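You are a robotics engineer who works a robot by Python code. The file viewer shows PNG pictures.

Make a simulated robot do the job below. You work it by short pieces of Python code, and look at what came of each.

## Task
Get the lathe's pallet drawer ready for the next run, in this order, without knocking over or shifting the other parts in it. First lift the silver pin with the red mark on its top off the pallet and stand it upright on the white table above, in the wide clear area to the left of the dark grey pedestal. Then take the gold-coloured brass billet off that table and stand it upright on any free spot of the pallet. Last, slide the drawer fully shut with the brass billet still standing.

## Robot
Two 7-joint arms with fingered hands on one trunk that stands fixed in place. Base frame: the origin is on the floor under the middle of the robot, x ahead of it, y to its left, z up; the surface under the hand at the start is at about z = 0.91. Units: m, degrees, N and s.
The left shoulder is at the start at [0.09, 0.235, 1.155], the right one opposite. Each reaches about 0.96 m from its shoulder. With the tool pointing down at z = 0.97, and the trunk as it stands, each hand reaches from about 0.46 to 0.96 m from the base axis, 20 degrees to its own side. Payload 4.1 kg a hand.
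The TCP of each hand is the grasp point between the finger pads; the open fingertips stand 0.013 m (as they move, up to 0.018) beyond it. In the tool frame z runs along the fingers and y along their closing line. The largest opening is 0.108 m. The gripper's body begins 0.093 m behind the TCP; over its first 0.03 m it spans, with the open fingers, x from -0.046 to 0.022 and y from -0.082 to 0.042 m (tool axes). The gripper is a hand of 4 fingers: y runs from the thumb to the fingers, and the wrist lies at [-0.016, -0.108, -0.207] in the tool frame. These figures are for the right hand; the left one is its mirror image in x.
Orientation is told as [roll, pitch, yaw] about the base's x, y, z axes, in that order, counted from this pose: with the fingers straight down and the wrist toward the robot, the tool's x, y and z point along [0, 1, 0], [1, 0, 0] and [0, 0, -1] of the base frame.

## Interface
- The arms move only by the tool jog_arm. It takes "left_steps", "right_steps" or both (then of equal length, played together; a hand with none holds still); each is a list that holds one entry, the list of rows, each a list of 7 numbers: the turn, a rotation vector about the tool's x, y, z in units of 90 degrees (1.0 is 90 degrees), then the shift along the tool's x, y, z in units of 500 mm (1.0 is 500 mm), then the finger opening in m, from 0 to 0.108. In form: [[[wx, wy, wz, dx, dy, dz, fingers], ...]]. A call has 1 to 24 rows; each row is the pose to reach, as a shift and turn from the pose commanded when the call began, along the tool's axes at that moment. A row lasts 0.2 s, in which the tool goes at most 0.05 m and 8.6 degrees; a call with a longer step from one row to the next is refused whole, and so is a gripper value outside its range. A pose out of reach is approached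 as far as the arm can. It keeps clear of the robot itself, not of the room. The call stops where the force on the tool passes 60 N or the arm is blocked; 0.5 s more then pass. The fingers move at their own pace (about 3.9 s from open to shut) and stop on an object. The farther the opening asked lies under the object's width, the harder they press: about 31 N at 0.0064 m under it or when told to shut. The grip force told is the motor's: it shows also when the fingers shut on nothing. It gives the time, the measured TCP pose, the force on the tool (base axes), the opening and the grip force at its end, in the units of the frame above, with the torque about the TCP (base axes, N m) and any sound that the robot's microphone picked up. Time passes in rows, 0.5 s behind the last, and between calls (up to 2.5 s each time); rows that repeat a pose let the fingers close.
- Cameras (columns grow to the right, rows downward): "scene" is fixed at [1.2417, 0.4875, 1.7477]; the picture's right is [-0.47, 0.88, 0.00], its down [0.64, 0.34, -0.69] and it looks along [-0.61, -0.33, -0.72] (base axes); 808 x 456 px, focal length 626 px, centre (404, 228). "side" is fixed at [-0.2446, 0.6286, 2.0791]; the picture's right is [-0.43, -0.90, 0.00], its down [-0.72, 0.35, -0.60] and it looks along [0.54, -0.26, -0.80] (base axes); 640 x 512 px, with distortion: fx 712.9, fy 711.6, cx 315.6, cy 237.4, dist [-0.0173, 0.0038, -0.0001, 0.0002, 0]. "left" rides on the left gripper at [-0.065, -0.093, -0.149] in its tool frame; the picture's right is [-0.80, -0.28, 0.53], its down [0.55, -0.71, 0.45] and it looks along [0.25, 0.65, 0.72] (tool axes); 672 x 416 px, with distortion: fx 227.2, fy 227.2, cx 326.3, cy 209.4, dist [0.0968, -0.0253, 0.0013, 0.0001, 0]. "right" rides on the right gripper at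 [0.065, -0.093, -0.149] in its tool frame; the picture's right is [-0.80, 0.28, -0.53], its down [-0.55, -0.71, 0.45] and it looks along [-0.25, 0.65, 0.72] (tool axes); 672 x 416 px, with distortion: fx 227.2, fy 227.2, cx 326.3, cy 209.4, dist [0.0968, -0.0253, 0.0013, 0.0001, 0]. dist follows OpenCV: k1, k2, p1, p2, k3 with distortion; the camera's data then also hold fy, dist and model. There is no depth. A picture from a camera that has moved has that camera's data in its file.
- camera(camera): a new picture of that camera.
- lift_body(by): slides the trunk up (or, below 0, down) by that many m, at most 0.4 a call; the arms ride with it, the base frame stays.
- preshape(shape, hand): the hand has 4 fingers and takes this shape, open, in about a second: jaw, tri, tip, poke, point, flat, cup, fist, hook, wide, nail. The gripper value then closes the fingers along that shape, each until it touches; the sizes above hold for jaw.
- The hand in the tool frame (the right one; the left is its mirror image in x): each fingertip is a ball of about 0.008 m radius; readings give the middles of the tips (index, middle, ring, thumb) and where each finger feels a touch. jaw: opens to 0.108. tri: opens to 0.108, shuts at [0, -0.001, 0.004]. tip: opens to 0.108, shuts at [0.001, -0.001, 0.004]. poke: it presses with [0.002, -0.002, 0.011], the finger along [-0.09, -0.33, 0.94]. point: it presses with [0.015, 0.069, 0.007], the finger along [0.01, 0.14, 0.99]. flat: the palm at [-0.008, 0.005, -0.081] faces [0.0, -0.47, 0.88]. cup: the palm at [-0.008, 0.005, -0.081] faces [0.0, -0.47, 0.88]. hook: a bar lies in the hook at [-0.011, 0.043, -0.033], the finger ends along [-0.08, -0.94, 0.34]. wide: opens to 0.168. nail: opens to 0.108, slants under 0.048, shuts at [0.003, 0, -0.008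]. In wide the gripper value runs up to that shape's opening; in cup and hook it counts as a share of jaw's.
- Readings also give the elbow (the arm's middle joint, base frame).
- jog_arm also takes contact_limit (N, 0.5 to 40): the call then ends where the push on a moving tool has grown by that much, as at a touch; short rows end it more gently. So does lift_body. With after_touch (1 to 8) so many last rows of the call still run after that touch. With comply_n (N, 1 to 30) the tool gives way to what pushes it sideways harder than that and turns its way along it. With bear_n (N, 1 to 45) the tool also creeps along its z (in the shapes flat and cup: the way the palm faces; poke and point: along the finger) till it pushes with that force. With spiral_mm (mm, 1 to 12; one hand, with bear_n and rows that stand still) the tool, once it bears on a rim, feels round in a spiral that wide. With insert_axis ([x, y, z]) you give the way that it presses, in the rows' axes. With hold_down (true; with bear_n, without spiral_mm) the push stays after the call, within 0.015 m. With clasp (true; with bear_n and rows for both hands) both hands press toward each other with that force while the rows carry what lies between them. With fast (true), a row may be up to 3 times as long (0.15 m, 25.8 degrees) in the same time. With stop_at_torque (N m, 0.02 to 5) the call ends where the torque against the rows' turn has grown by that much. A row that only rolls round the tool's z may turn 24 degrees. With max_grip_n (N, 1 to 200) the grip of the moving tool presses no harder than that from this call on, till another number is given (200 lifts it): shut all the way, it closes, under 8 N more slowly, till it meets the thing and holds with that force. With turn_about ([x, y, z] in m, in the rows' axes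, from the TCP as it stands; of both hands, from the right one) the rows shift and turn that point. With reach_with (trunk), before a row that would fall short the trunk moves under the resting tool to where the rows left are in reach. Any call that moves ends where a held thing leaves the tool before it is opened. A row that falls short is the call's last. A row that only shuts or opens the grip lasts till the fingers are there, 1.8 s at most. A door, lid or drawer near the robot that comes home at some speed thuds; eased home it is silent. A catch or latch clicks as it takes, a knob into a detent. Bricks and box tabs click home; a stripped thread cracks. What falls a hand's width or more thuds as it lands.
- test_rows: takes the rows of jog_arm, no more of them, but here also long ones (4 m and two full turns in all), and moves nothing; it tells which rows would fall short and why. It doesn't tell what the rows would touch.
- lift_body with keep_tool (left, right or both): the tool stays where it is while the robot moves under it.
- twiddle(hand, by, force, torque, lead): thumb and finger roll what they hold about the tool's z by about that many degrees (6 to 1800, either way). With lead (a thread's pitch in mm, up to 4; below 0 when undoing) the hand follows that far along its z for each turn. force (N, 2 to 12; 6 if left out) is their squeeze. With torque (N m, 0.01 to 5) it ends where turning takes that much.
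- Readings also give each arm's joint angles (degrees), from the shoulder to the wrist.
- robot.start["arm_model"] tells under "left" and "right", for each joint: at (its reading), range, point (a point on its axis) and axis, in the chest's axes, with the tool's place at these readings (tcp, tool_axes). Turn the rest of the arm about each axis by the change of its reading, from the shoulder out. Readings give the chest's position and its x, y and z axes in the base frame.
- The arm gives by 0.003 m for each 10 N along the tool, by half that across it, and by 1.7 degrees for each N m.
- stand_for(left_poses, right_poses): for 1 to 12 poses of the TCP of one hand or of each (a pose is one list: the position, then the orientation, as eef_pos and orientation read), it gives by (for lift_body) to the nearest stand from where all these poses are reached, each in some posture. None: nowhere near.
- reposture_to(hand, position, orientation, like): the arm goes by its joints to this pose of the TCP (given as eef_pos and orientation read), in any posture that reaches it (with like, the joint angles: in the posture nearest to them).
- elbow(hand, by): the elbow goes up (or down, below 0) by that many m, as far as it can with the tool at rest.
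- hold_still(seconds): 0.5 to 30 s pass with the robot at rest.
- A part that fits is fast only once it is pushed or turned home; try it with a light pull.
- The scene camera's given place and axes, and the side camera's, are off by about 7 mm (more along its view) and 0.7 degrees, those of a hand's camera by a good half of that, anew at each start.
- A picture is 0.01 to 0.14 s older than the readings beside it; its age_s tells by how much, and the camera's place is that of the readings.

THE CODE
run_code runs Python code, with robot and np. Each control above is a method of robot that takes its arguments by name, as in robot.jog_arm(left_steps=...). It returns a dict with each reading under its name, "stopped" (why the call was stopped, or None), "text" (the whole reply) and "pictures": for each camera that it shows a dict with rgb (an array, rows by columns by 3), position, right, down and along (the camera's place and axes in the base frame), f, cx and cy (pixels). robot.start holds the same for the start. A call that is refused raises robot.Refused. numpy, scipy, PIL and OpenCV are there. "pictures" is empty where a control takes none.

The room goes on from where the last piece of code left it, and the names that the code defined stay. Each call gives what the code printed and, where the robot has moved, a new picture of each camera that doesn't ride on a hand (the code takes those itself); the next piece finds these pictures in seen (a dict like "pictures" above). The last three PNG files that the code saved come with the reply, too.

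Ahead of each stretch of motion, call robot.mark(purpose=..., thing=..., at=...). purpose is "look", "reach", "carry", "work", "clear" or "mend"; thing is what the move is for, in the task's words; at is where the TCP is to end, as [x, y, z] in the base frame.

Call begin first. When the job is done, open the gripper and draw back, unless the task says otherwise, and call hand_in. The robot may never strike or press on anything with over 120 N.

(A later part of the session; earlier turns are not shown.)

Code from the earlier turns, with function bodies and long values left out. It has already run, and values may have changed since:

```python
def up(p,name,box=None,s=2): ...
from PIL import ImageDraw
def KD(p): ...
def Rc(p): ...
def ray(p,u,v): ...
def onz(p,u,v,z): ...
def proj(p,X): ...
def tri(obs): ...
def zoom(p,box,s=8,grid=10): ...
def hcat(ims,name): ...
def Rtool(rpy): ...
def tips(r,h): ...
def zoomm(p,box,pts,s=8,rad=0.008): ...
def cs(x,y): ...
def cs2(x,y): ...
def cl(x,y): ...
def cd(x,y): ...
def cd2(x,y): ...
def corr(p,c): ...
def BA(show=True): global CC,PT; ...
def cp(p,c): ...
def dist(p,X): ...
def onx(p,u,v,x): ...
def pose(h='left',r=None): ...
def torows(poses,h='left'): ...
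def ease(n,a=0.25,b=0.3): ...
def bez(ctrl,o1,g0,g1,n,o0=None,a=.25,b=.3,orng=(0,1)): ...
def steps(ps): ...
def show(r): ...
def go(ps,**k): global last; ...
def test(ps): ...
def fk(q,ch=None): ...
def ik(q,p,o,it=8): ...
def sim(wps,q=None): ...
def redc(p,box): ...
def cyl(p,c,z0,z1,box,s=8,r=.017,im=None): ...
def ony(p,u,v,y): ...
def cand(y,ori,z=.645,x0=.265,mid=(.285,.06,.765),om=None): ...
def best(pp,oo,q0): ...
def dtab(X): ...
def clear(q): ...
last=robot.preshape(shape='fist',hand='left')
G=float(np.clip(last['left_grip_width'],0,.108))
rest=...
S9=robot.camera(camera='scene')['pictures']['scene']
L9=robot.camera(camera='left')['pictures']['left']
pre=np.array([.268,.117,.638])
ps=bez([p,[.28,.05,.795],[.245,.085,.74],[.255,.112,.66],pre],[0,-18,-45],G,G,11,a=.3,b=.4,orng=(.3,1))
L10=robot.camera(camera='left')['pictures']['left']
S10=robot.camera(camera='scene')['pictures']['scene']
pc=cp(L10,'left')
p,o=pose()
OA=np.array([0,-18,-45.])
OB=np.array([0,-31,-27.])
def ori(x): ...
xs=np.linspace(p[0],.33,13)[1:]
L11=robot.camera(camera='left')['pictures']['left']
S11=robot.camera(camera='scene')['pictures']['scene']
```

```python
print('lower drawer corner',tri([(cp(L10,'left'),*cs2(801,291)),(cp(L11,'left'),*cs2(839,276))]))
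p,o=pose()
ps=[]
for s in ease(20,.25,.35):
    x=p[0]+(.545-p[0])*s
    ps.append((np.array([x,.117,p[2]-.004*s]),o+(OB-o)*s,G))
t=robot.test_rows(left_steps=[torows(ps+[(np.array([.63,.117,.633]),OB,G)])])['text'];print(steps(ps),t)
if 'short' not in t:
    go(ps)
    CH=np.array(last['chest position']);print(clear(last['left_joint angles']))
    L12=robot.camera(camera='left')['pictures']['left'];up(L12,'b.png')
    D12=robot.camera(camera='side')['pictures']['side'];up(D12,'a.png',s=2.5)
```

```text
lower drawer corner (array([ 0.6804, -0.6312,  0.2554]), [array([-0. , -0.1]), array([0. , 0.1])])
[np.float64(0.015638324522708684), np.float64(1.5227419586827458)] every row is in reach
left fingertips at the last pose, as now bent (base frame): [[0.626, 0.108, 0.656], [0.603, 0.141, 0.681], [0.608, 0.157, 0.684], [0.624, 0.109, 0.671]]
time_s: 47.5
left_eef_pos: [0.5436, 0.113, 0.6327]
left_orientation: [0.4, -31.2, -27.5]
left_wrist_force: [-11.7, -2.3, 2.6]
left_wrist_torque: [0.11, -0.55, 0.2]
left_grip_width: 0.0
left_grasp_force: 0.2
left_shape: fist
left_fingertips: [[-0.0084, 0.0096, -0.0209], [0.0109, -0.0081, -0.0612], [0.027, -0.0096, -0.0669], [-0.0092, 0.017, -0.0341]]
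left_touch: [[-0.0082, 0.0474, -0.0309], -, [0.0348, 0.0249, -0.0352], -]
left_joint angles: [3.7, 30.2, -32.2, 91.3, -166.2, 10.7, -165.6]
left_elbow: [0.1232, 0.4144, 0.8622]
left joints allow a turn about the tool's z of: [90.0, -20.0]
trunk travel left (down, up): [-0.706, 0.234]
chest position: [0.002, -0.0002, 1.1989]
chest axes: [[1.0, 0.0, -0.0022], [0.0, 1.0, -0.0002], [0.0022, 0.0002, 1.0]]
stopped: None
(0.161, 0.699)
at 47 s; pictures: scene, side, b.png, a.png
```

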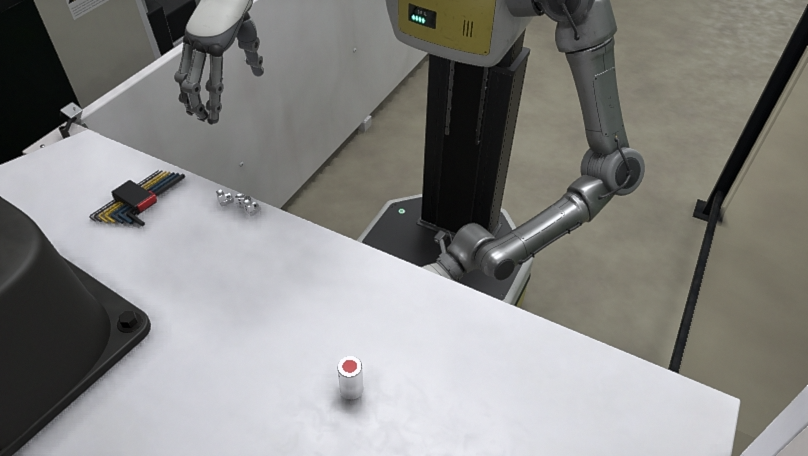

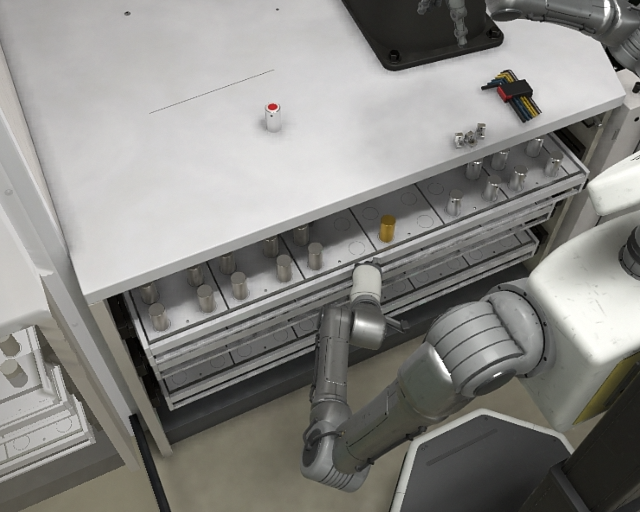

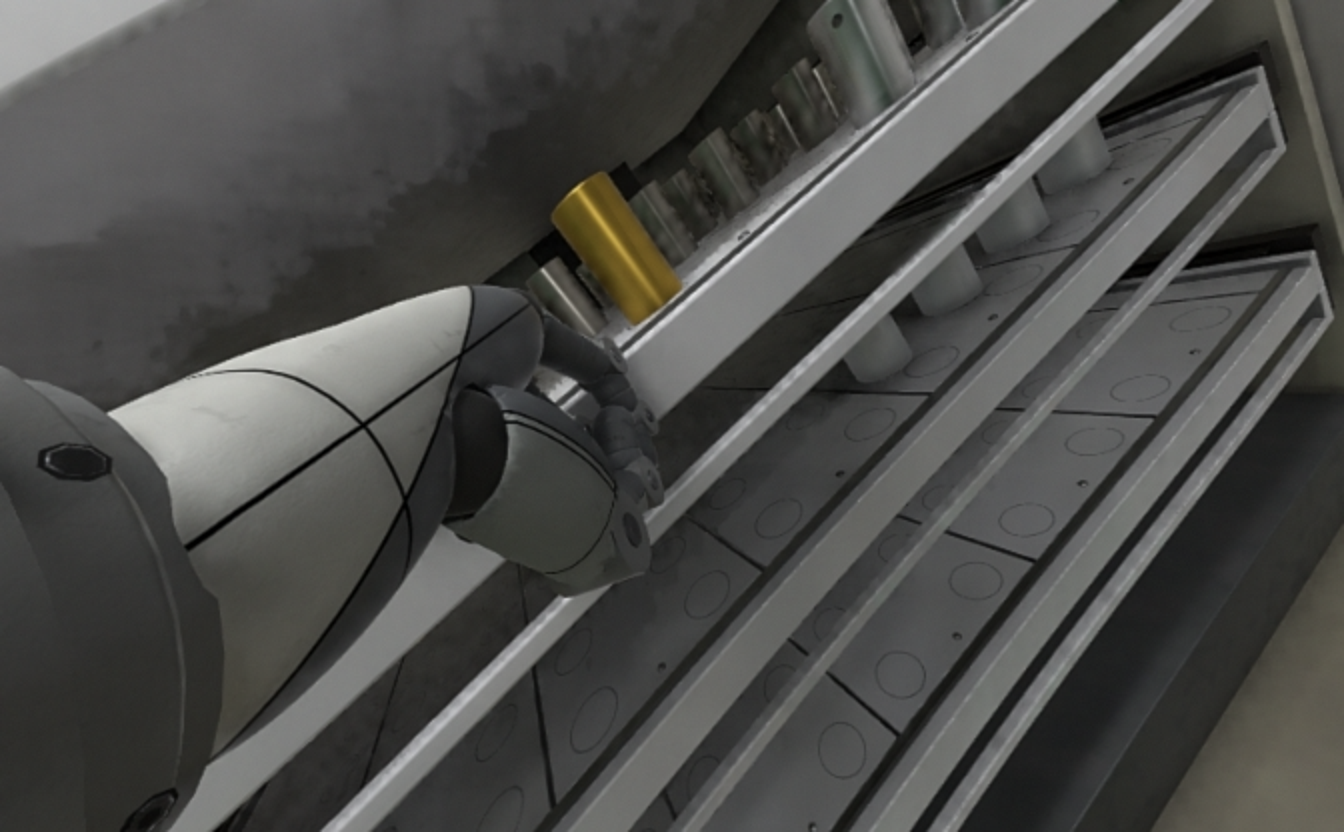

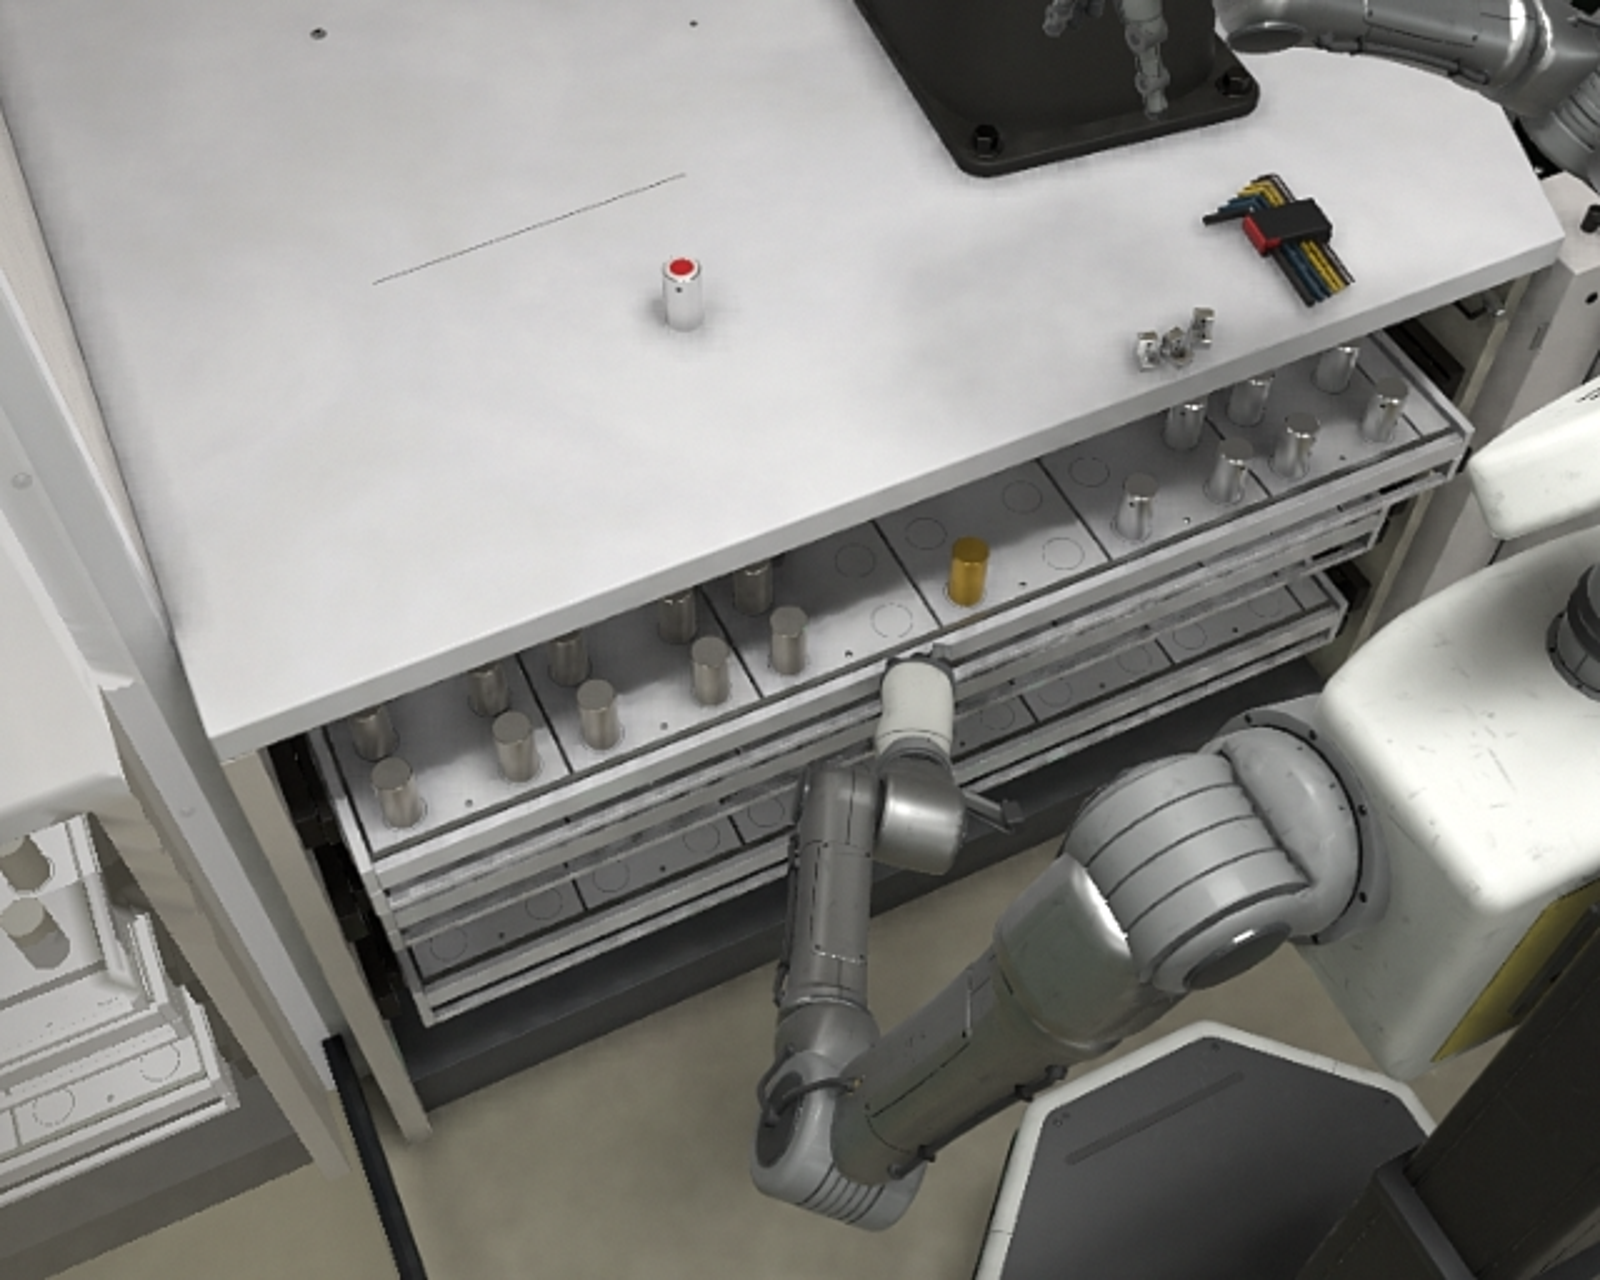

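```python
Dc=cp(D12,'side')
print('mid',tri([(cp(L12,'left'),*cs2(1284,150)),(Dc,*cd2(1377,545))]),'low',tri([(cp(L12,'left'),*cs2(1313,253)),(Dc,*cd2(1348,603)),(cp(L10,'left'),*cs2(801,291))]))
print('front now',onz(Dc,*cd2(1474,430),.6966),onz(Dc,*cd2(364,878),.6966))
p,o=pose()
xs=np.linspace(p[0],.65,25)[1:]
ps=[(np.array([x,p[1],p[2]]),o,G) for x in xs]
t=robot.test_rows(left_steps=[torows(ps)])['text'];print(t)
go(ps,contact_limit=15)
CH=np.array(last['chest position']);print(clear(last['left_joint angles']))
L13=robot.camera(camera='left')['pictures']['left'];up(L13,'b.png')
D13=robot.camera(camera='side')['pictures']['side'];up(D13,'a.png',s=2.5)
```

```text
mid (array([ 0.6272, -0.5554,  0.4187]), [array([ 0.4, -0. ]), array([-0.1, -0.1])]) low (array([ 0.6244, -0.5474,  0.3082]), [array([0.1, 0.7]), array([0.4, 0.2]), array([-0.5, -0.1])])
front now [ 0.5616 -0.5405  0.6966] [0.5572 0.6559 0.6966]
every row is in reach
left fingertips at the last pose, as now bent (base frame): [[0.648, 0.108, 0.655], [0.625, 0.142, 0.681], [0.628, 0.158, 0.684], [0.647, 0.107, 0.67]]
time_s: 51.2
left_eef_pos: [0.6041, 0.1131, 0.6322]
left_orientation: [0.8, -31.4, -27.8]
left_wrist_force: [-9.1, -1.8, 0.0]
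left_wrist_torque: [0.05, -0.35, 0.11]
left_grip_width: 0.0
left_grasp_force: 0.0
left_shape: fist
left_fingertips: [[-0.0081, 0.0118, -0.0168], [0.0109, -0.0069, -0.0621], [0.0256, -0.0097, -0.0669], [-0.0092, 0.0198, -0.0302]]
left_touch: [-, -, [0.0352, 0.0255, -0.0347], -]
left_joint angles: [12.8, 30.3, -35.5, 82.1, -164.2, 8.4, -162.8]
left_elbow: [0.185, 0.4127, 0.8754]
left joints allow a turn about the tool's z of: [110.0, -20.0]
trunk travel left (down, up): [-0.707, 0.233]
chest position: [0.0042, 0.0007, 1.1997]
chest axes: [[1.0, -0.0002, -0.003], [0.0002, 1.0, -0.0002], [0.003, 0.0002, 1.0]]
heard: thud
stopped in row 16 (left hand): the force on the tool changed by as much as was asked; the commanded pose now lies on the row's line, as far along as the tool got
stopped: stopped in row 16 (left hand): the force on the tool changed by as much as was asked; the commanded pose now lies on the row's line, as far along as the tool got
(0.107, 0.697)
at 51 s; pictures: scene, side, b.png, a.png
```

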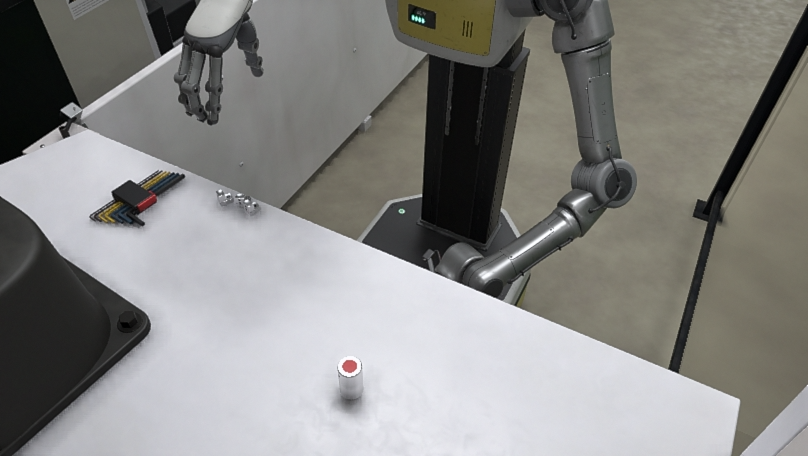

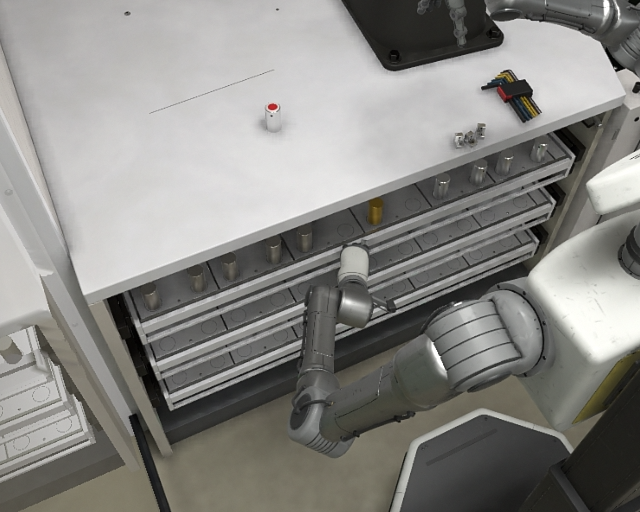

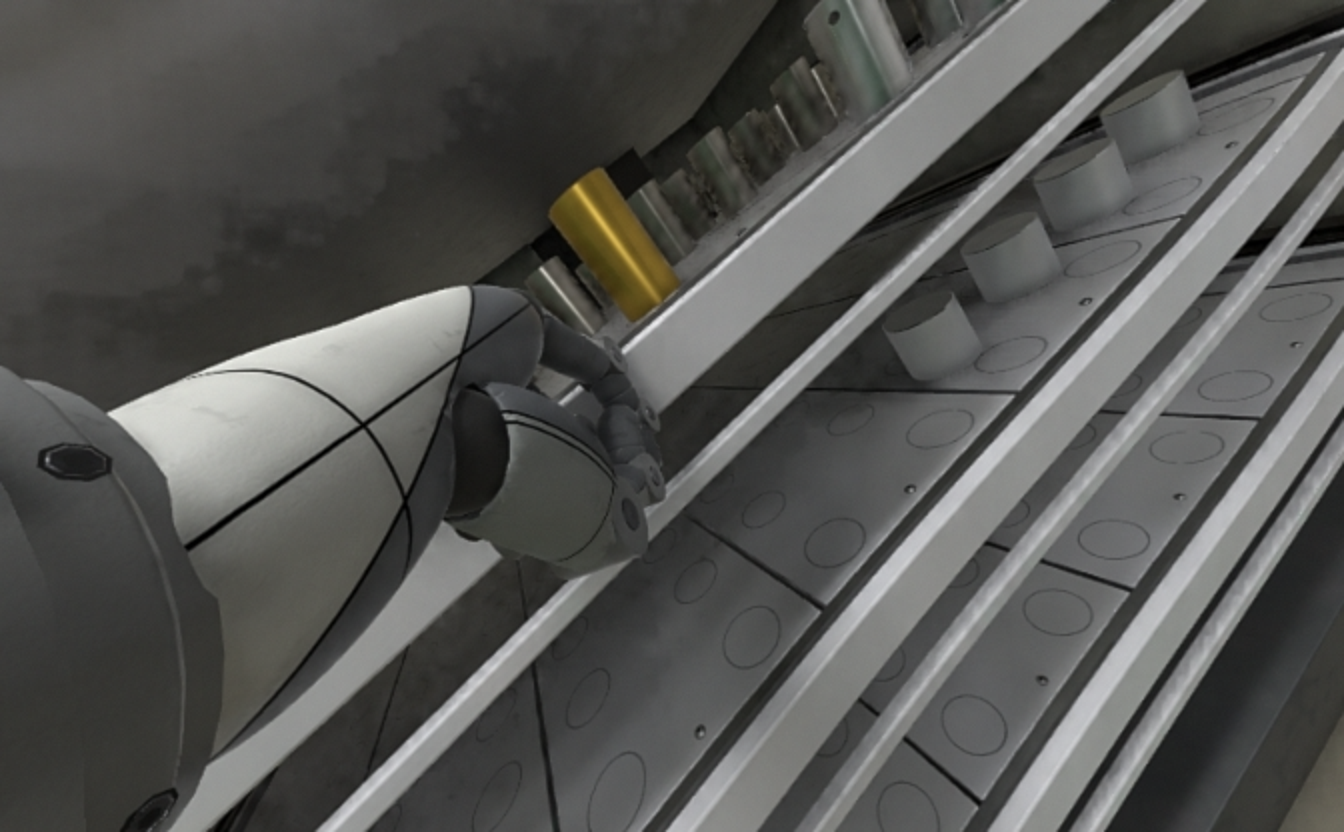

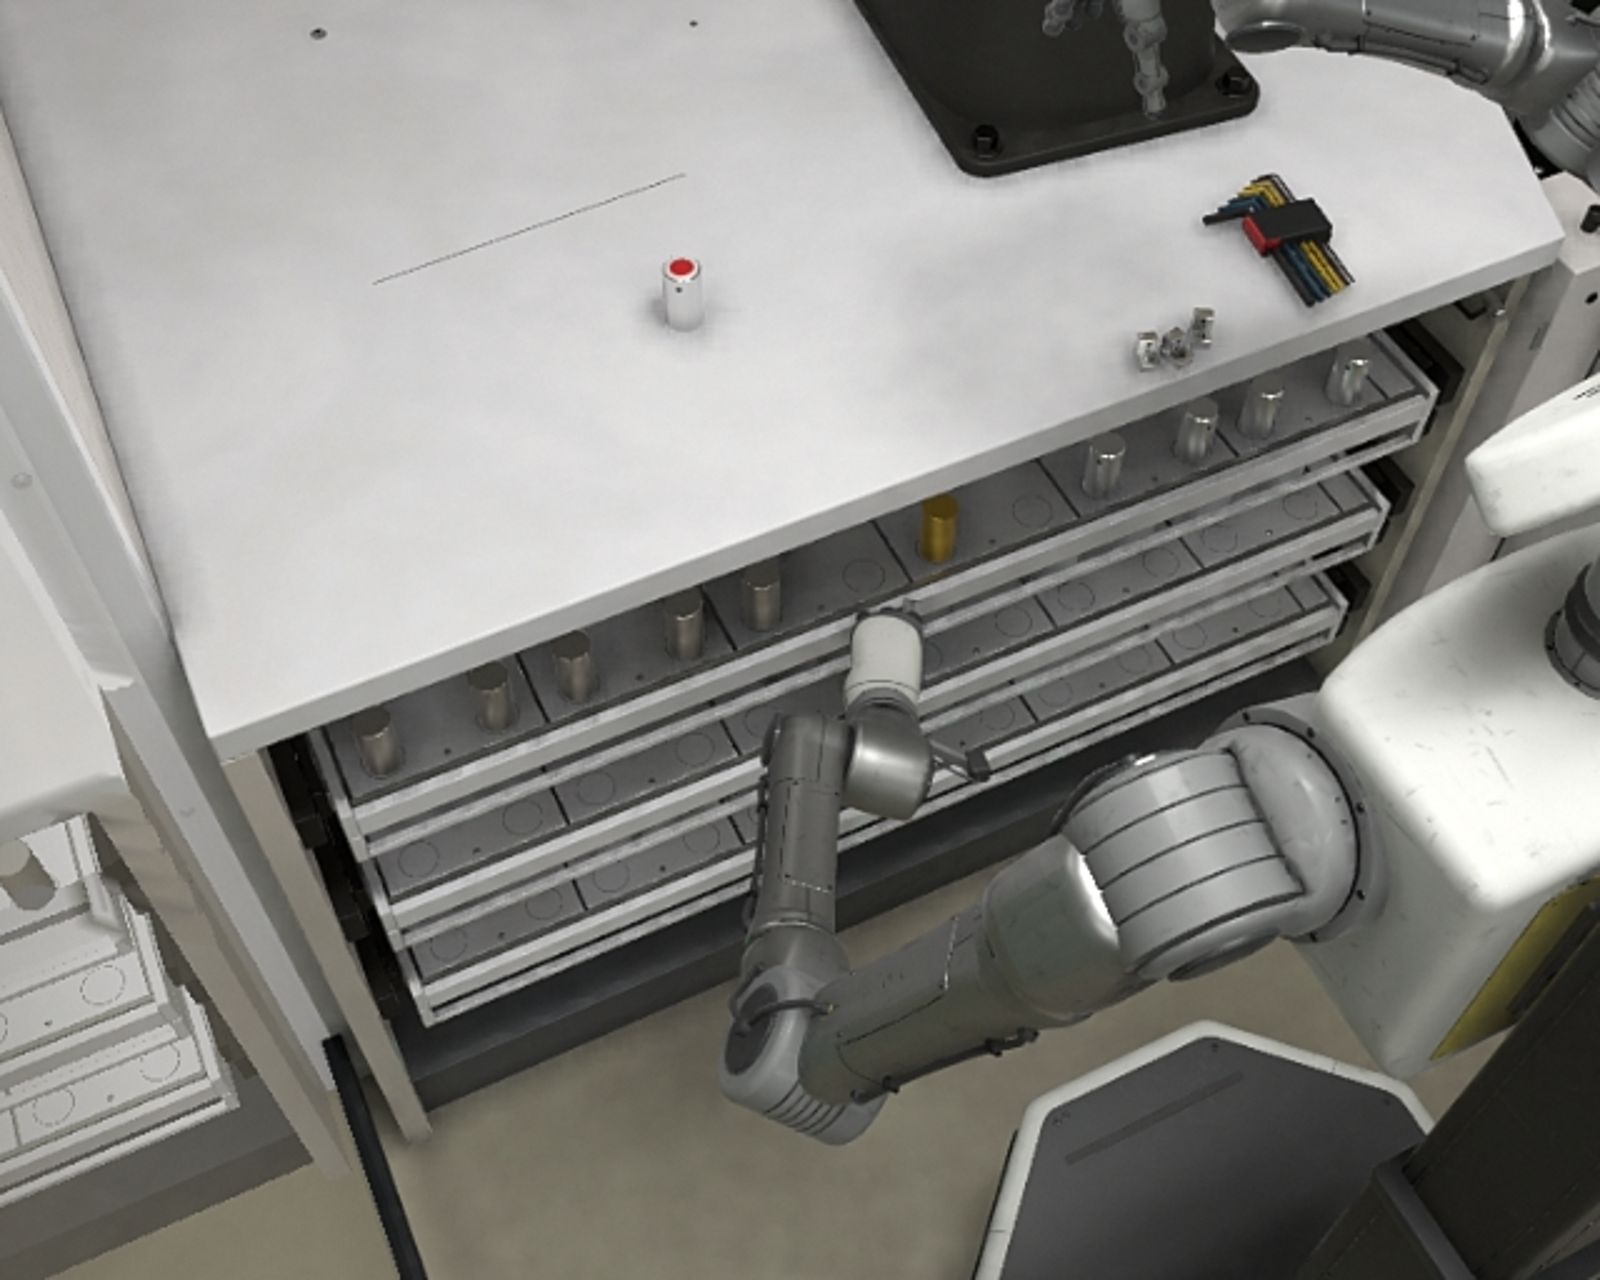

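```python
Dc=cp(D13,'side')
print('front now',onz(Dc,*cd2(1438,392),.6966),onz(Dc,*cd2(340,818),.6966))
print('billet top',onz(Dc,*cd2(940,506),.754))
def vline(p,box,xy,s):
    im=zoom(p,box,s);d=ImageDraw.Draw(im)
    uv=proj(p,[[*xy,z] for z in np.linspace(.2,.72,20)]);d.line([tuple(x) for x in (uv-box[:2]+.5)*s],fill=(255,0,0));return im
hcat([vline(Dc,(115,300,205,425),(.623,.6561),8),vline(Dc,(505,140,595,265),(.623,-.542),8)],'a.png')
hcat([zoom(L12,(250,0,520,190),3),zoom(L13,(250,0,520,190),3)],'b.png')
```

```text
front now [ 0.6211 -0.54    0.6966] [0.6232 0.6573 0.6966]
billet top [0.67   0.0349 0.754 ]
at 51 s; pictures: a.png, b.png
```

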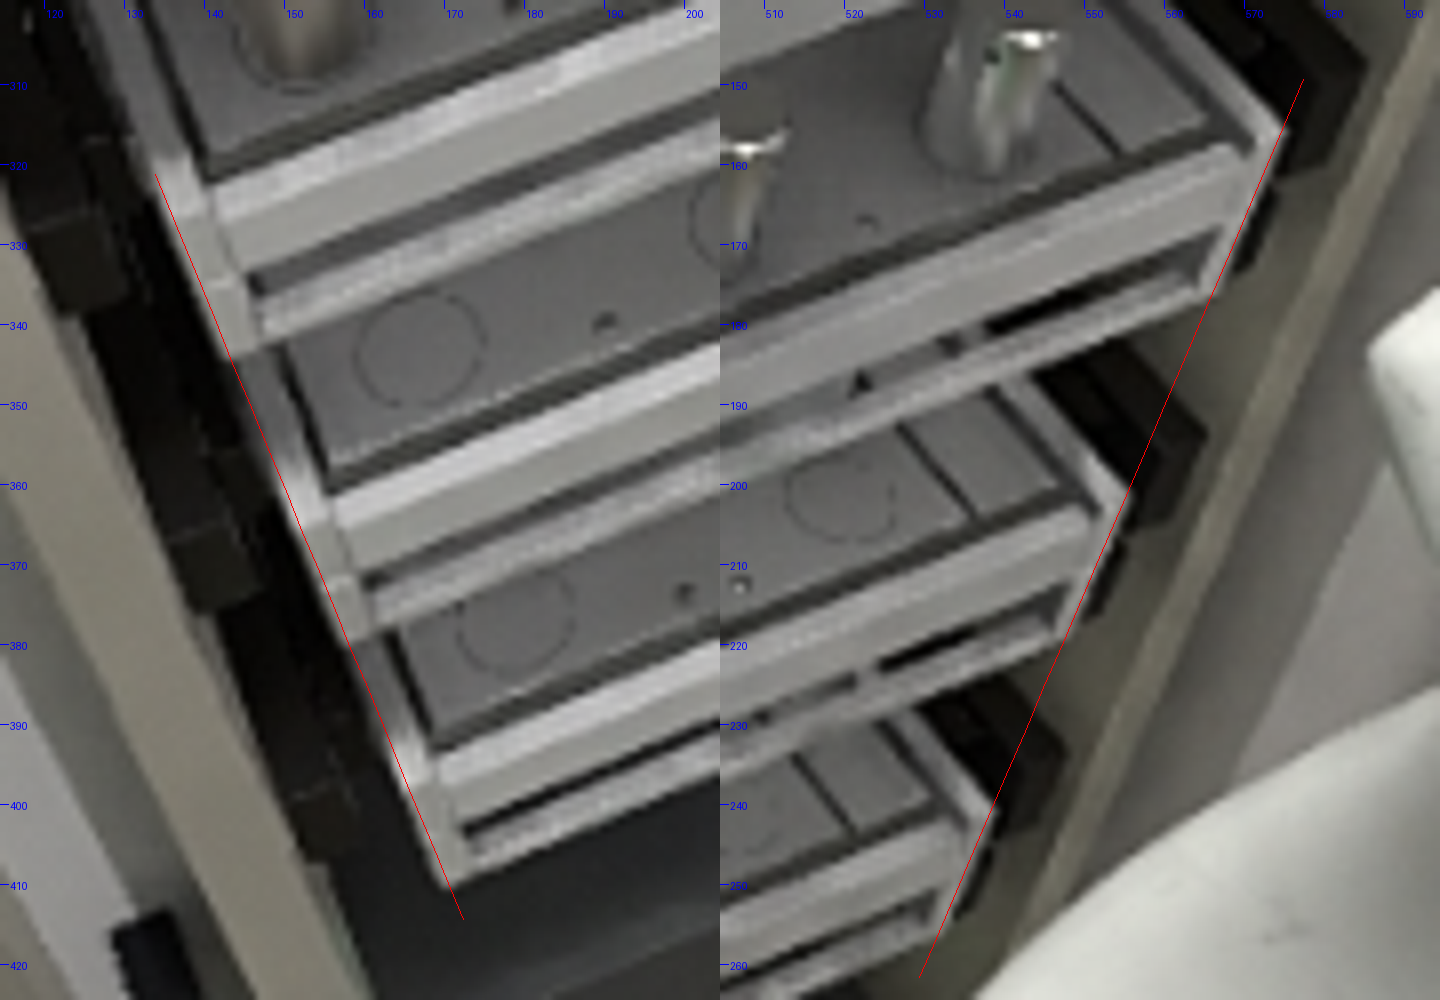

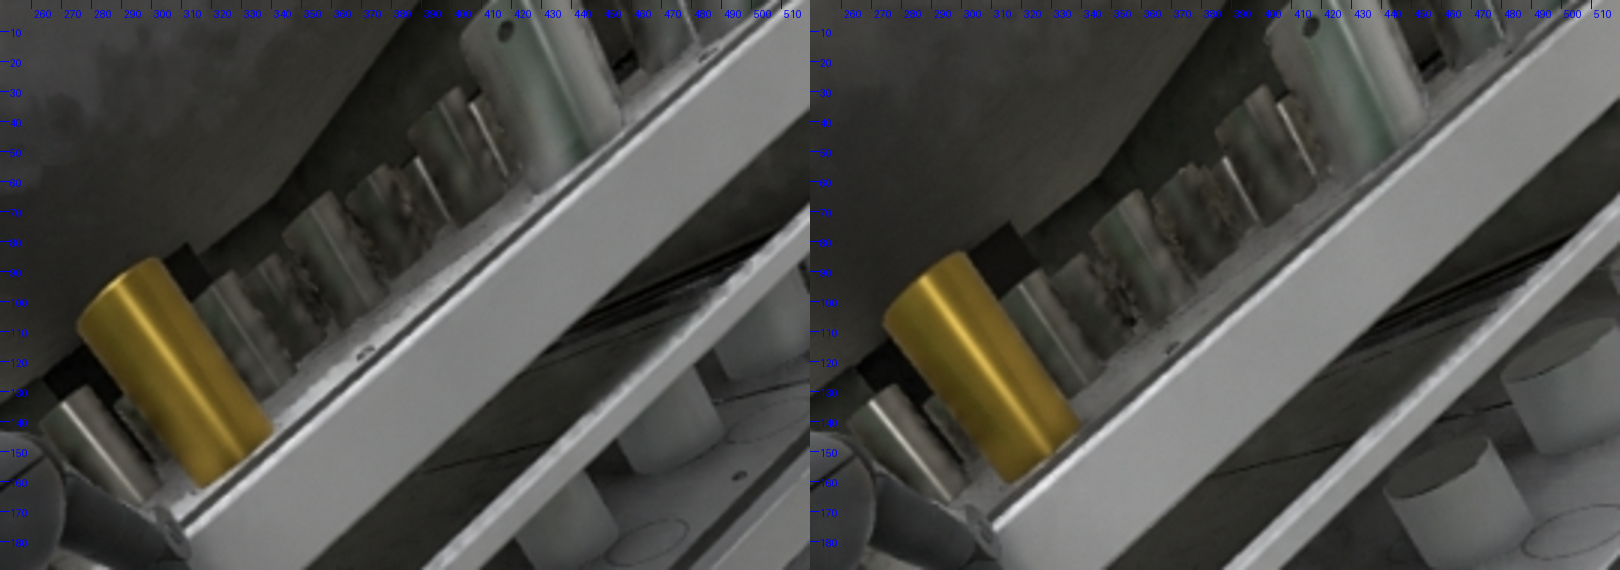

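```python
p,o=pose();end=[.44,.115,.72]
robot.mark(purpose='clear',thing='drawer',at=end)
ps=bez([p,[.50,p[1],p[2]+.005],end],[0,-18,-38],G,G,8,a=.35,b=.4,orng=(.2,1))
t=robot.test_rows(left_steps=[torows(ps)])['text'];print(steps(ps),t)
if 'short' not in t:
    go(ps)
    last=robot.preshape(shape='jaw',hand='left');show(last)
    D14=robot.camera(camera='side')['pictures']['side'];up(D14,'a.png',s=2.5)
    L14=robot.camera(camera='left')['pictures']['left'];up(L14,'b.png')
    Dc=cp(D14,'side')
    hcat([vline(Dc,(115,300,205,425),(.623,.6561),8),vline(Dc,(505,140,595,265),(.623,-.542),8)],'c.png')
```

```text
[np.float64(0.03854908723900388), np.float64(4.270547236249627)] every row is in reach
left fingertips at the last pose, as now bent (base frame): [[0.443, 0.107, 0.743], [0.431, 0.142, 0.78], [0.436, 0.157, 0.784], [0.446, 0.104, 0.759]]
time_s: 53.5
left_eef_pos: [0.4438, 0.1176, 0.7229]
left_orientation: [-0.8, -17.5, -38.0]
left_wrist_force: [-0.4, -0.7, -1.0]
left_wrist_torque: [-0.01, 0.03, -0.02]
left_grip_width: 0.0
left_grasp_force: 0.1
left_shape: fist
left_fingertips: [[-0.0075, 0.0101, -0.0183], [0.0111, -0.0083, -0.0624], [0.027, -0.0101, -0.0677], [-0.0087, 0.0183, -0.0321]]
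left_joint angles: [5.2, 46.9, -37.3, 118.4, -152.2, 35.8, -165.2]
left_elbow: [0.1278, 0.5045, 0.9294]
left joints allow a turn about the tool's z of: [120.0, -20.0]
trunk travel left (down, up): [-0.707, 0.233]
chest position: [0.0038, 0.001, 1.2005]
chest axes: [[1.0, 0.0, -0.0035], [0.0, 1.0, -0.0007], [0.0035, 0.0007, 1.0]]
stopped: None
time_s: 54.4
left_eef_pos: [0.4439, 0.1175, 0.7227]
left_orientation: [-0.9, -17.5, -38.0]
left_wrist_force: [0.0, 1.0, 0.4]
left_wrist_torque: [-0.01, 0.01, 0.01]
left_grip_width: 0.096
left_grasp_force: 0.0
left_shape: jaw
left_fingertips: [[-0.0108, 0.061, 0.0036], [0.0101, 0.0539, 0.0043], [0.0249, 0.0566, 0.0014], [0.0066, -0.0587, 0.0005]]
left_joint angles: [5.2, 46.9, -37.3, 118.3, -152.1, 35.8, -165.2]
left_elbow: [0.1271, 0.5043, 0.9305]
trunk travel left (down, up): [-0.707, 0.233]
chest position: [0.0039, 0.001, 1.2004]
chest axes: [[1.0, 0.0, -0.0036], [0.0, 1.0, -0.0007], [0.0036, 0.0007, 1.0]]
stopped: None
at 55 s; pictures: scene, side, a.png, b.png, c.png
```

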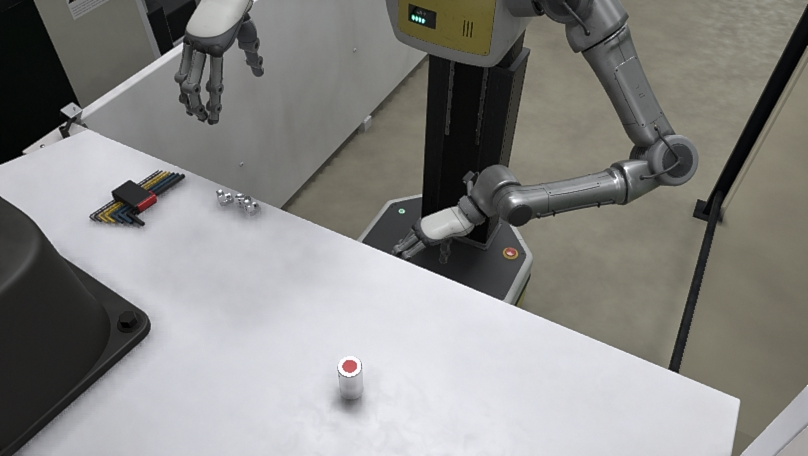

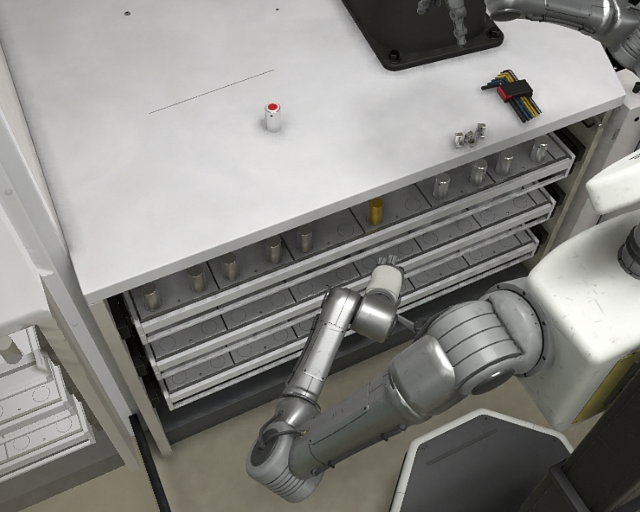

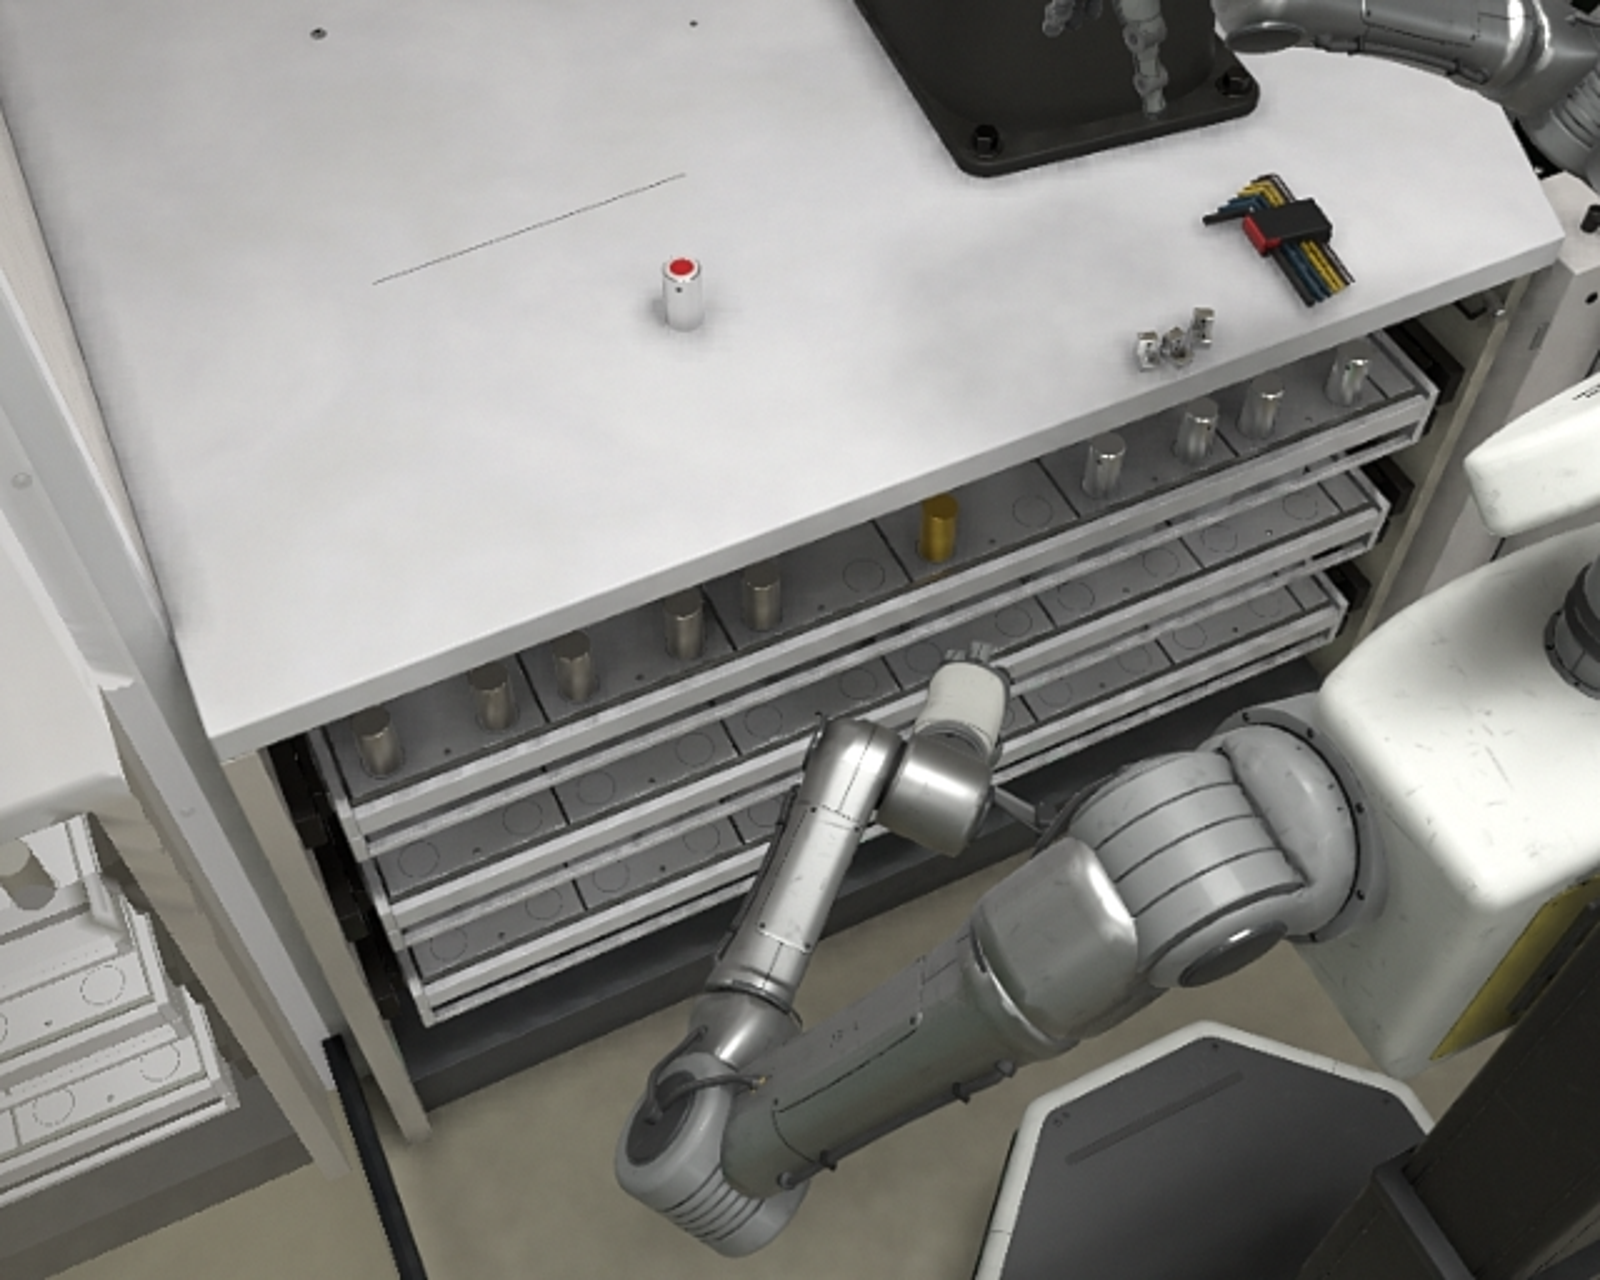

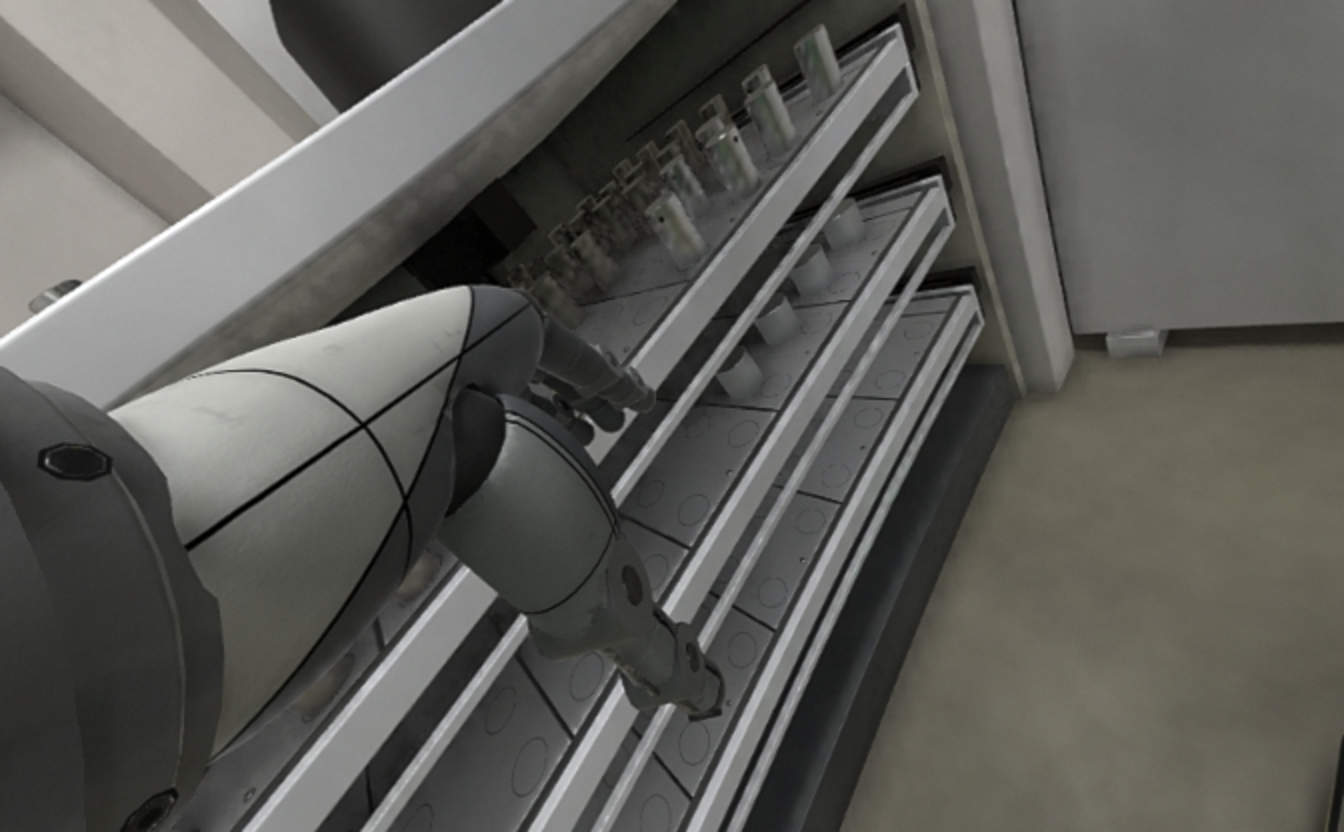

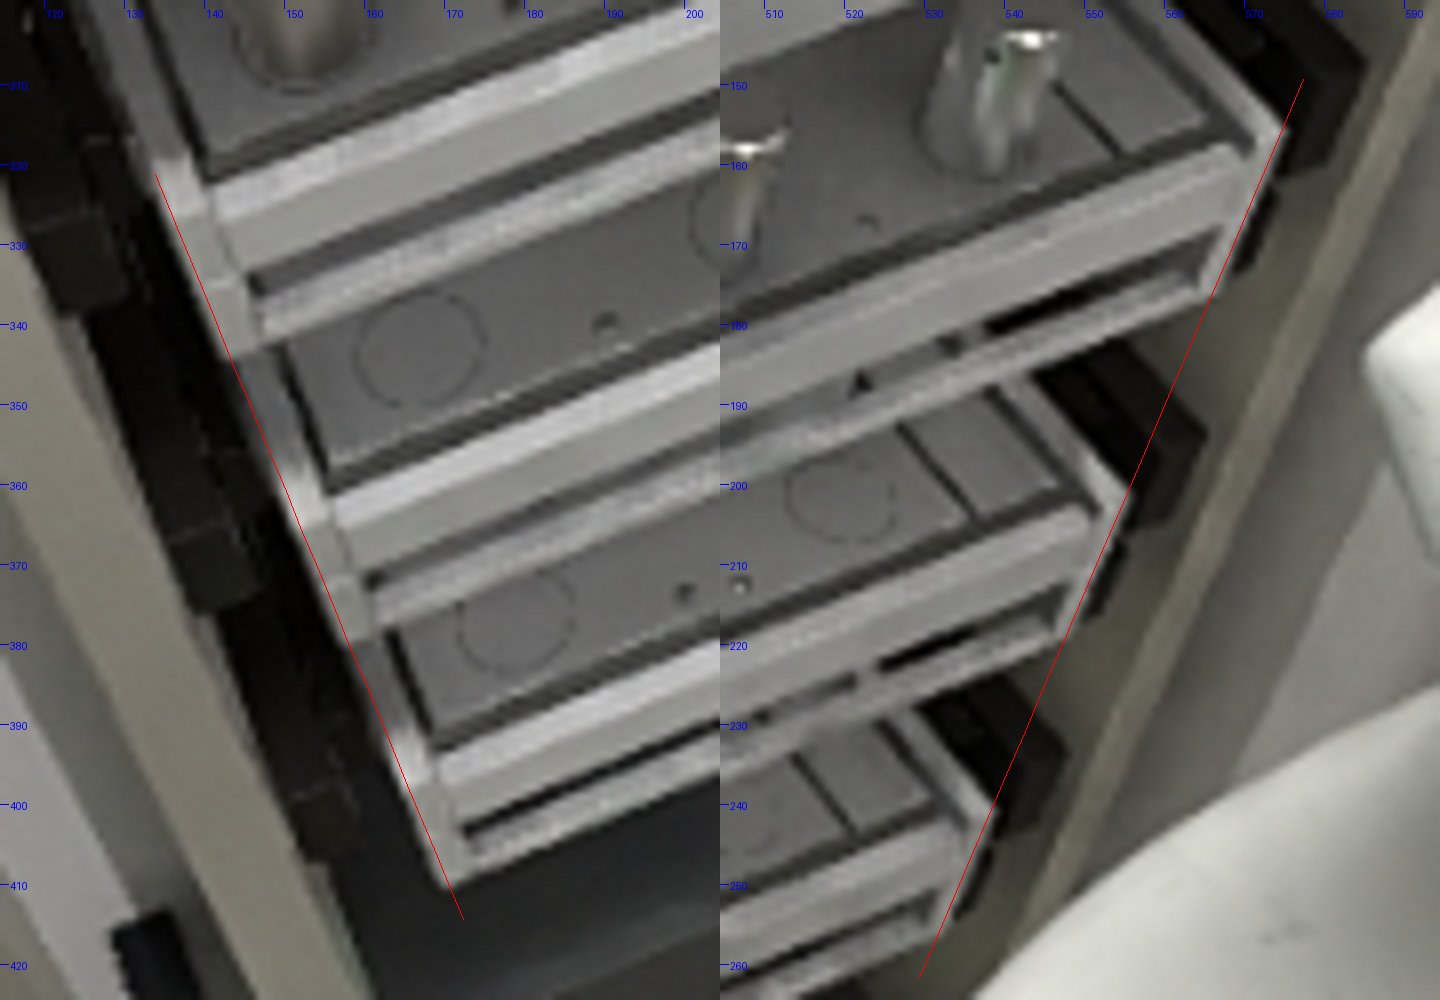

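Request:
hand_in()

```text
Handed in.
```

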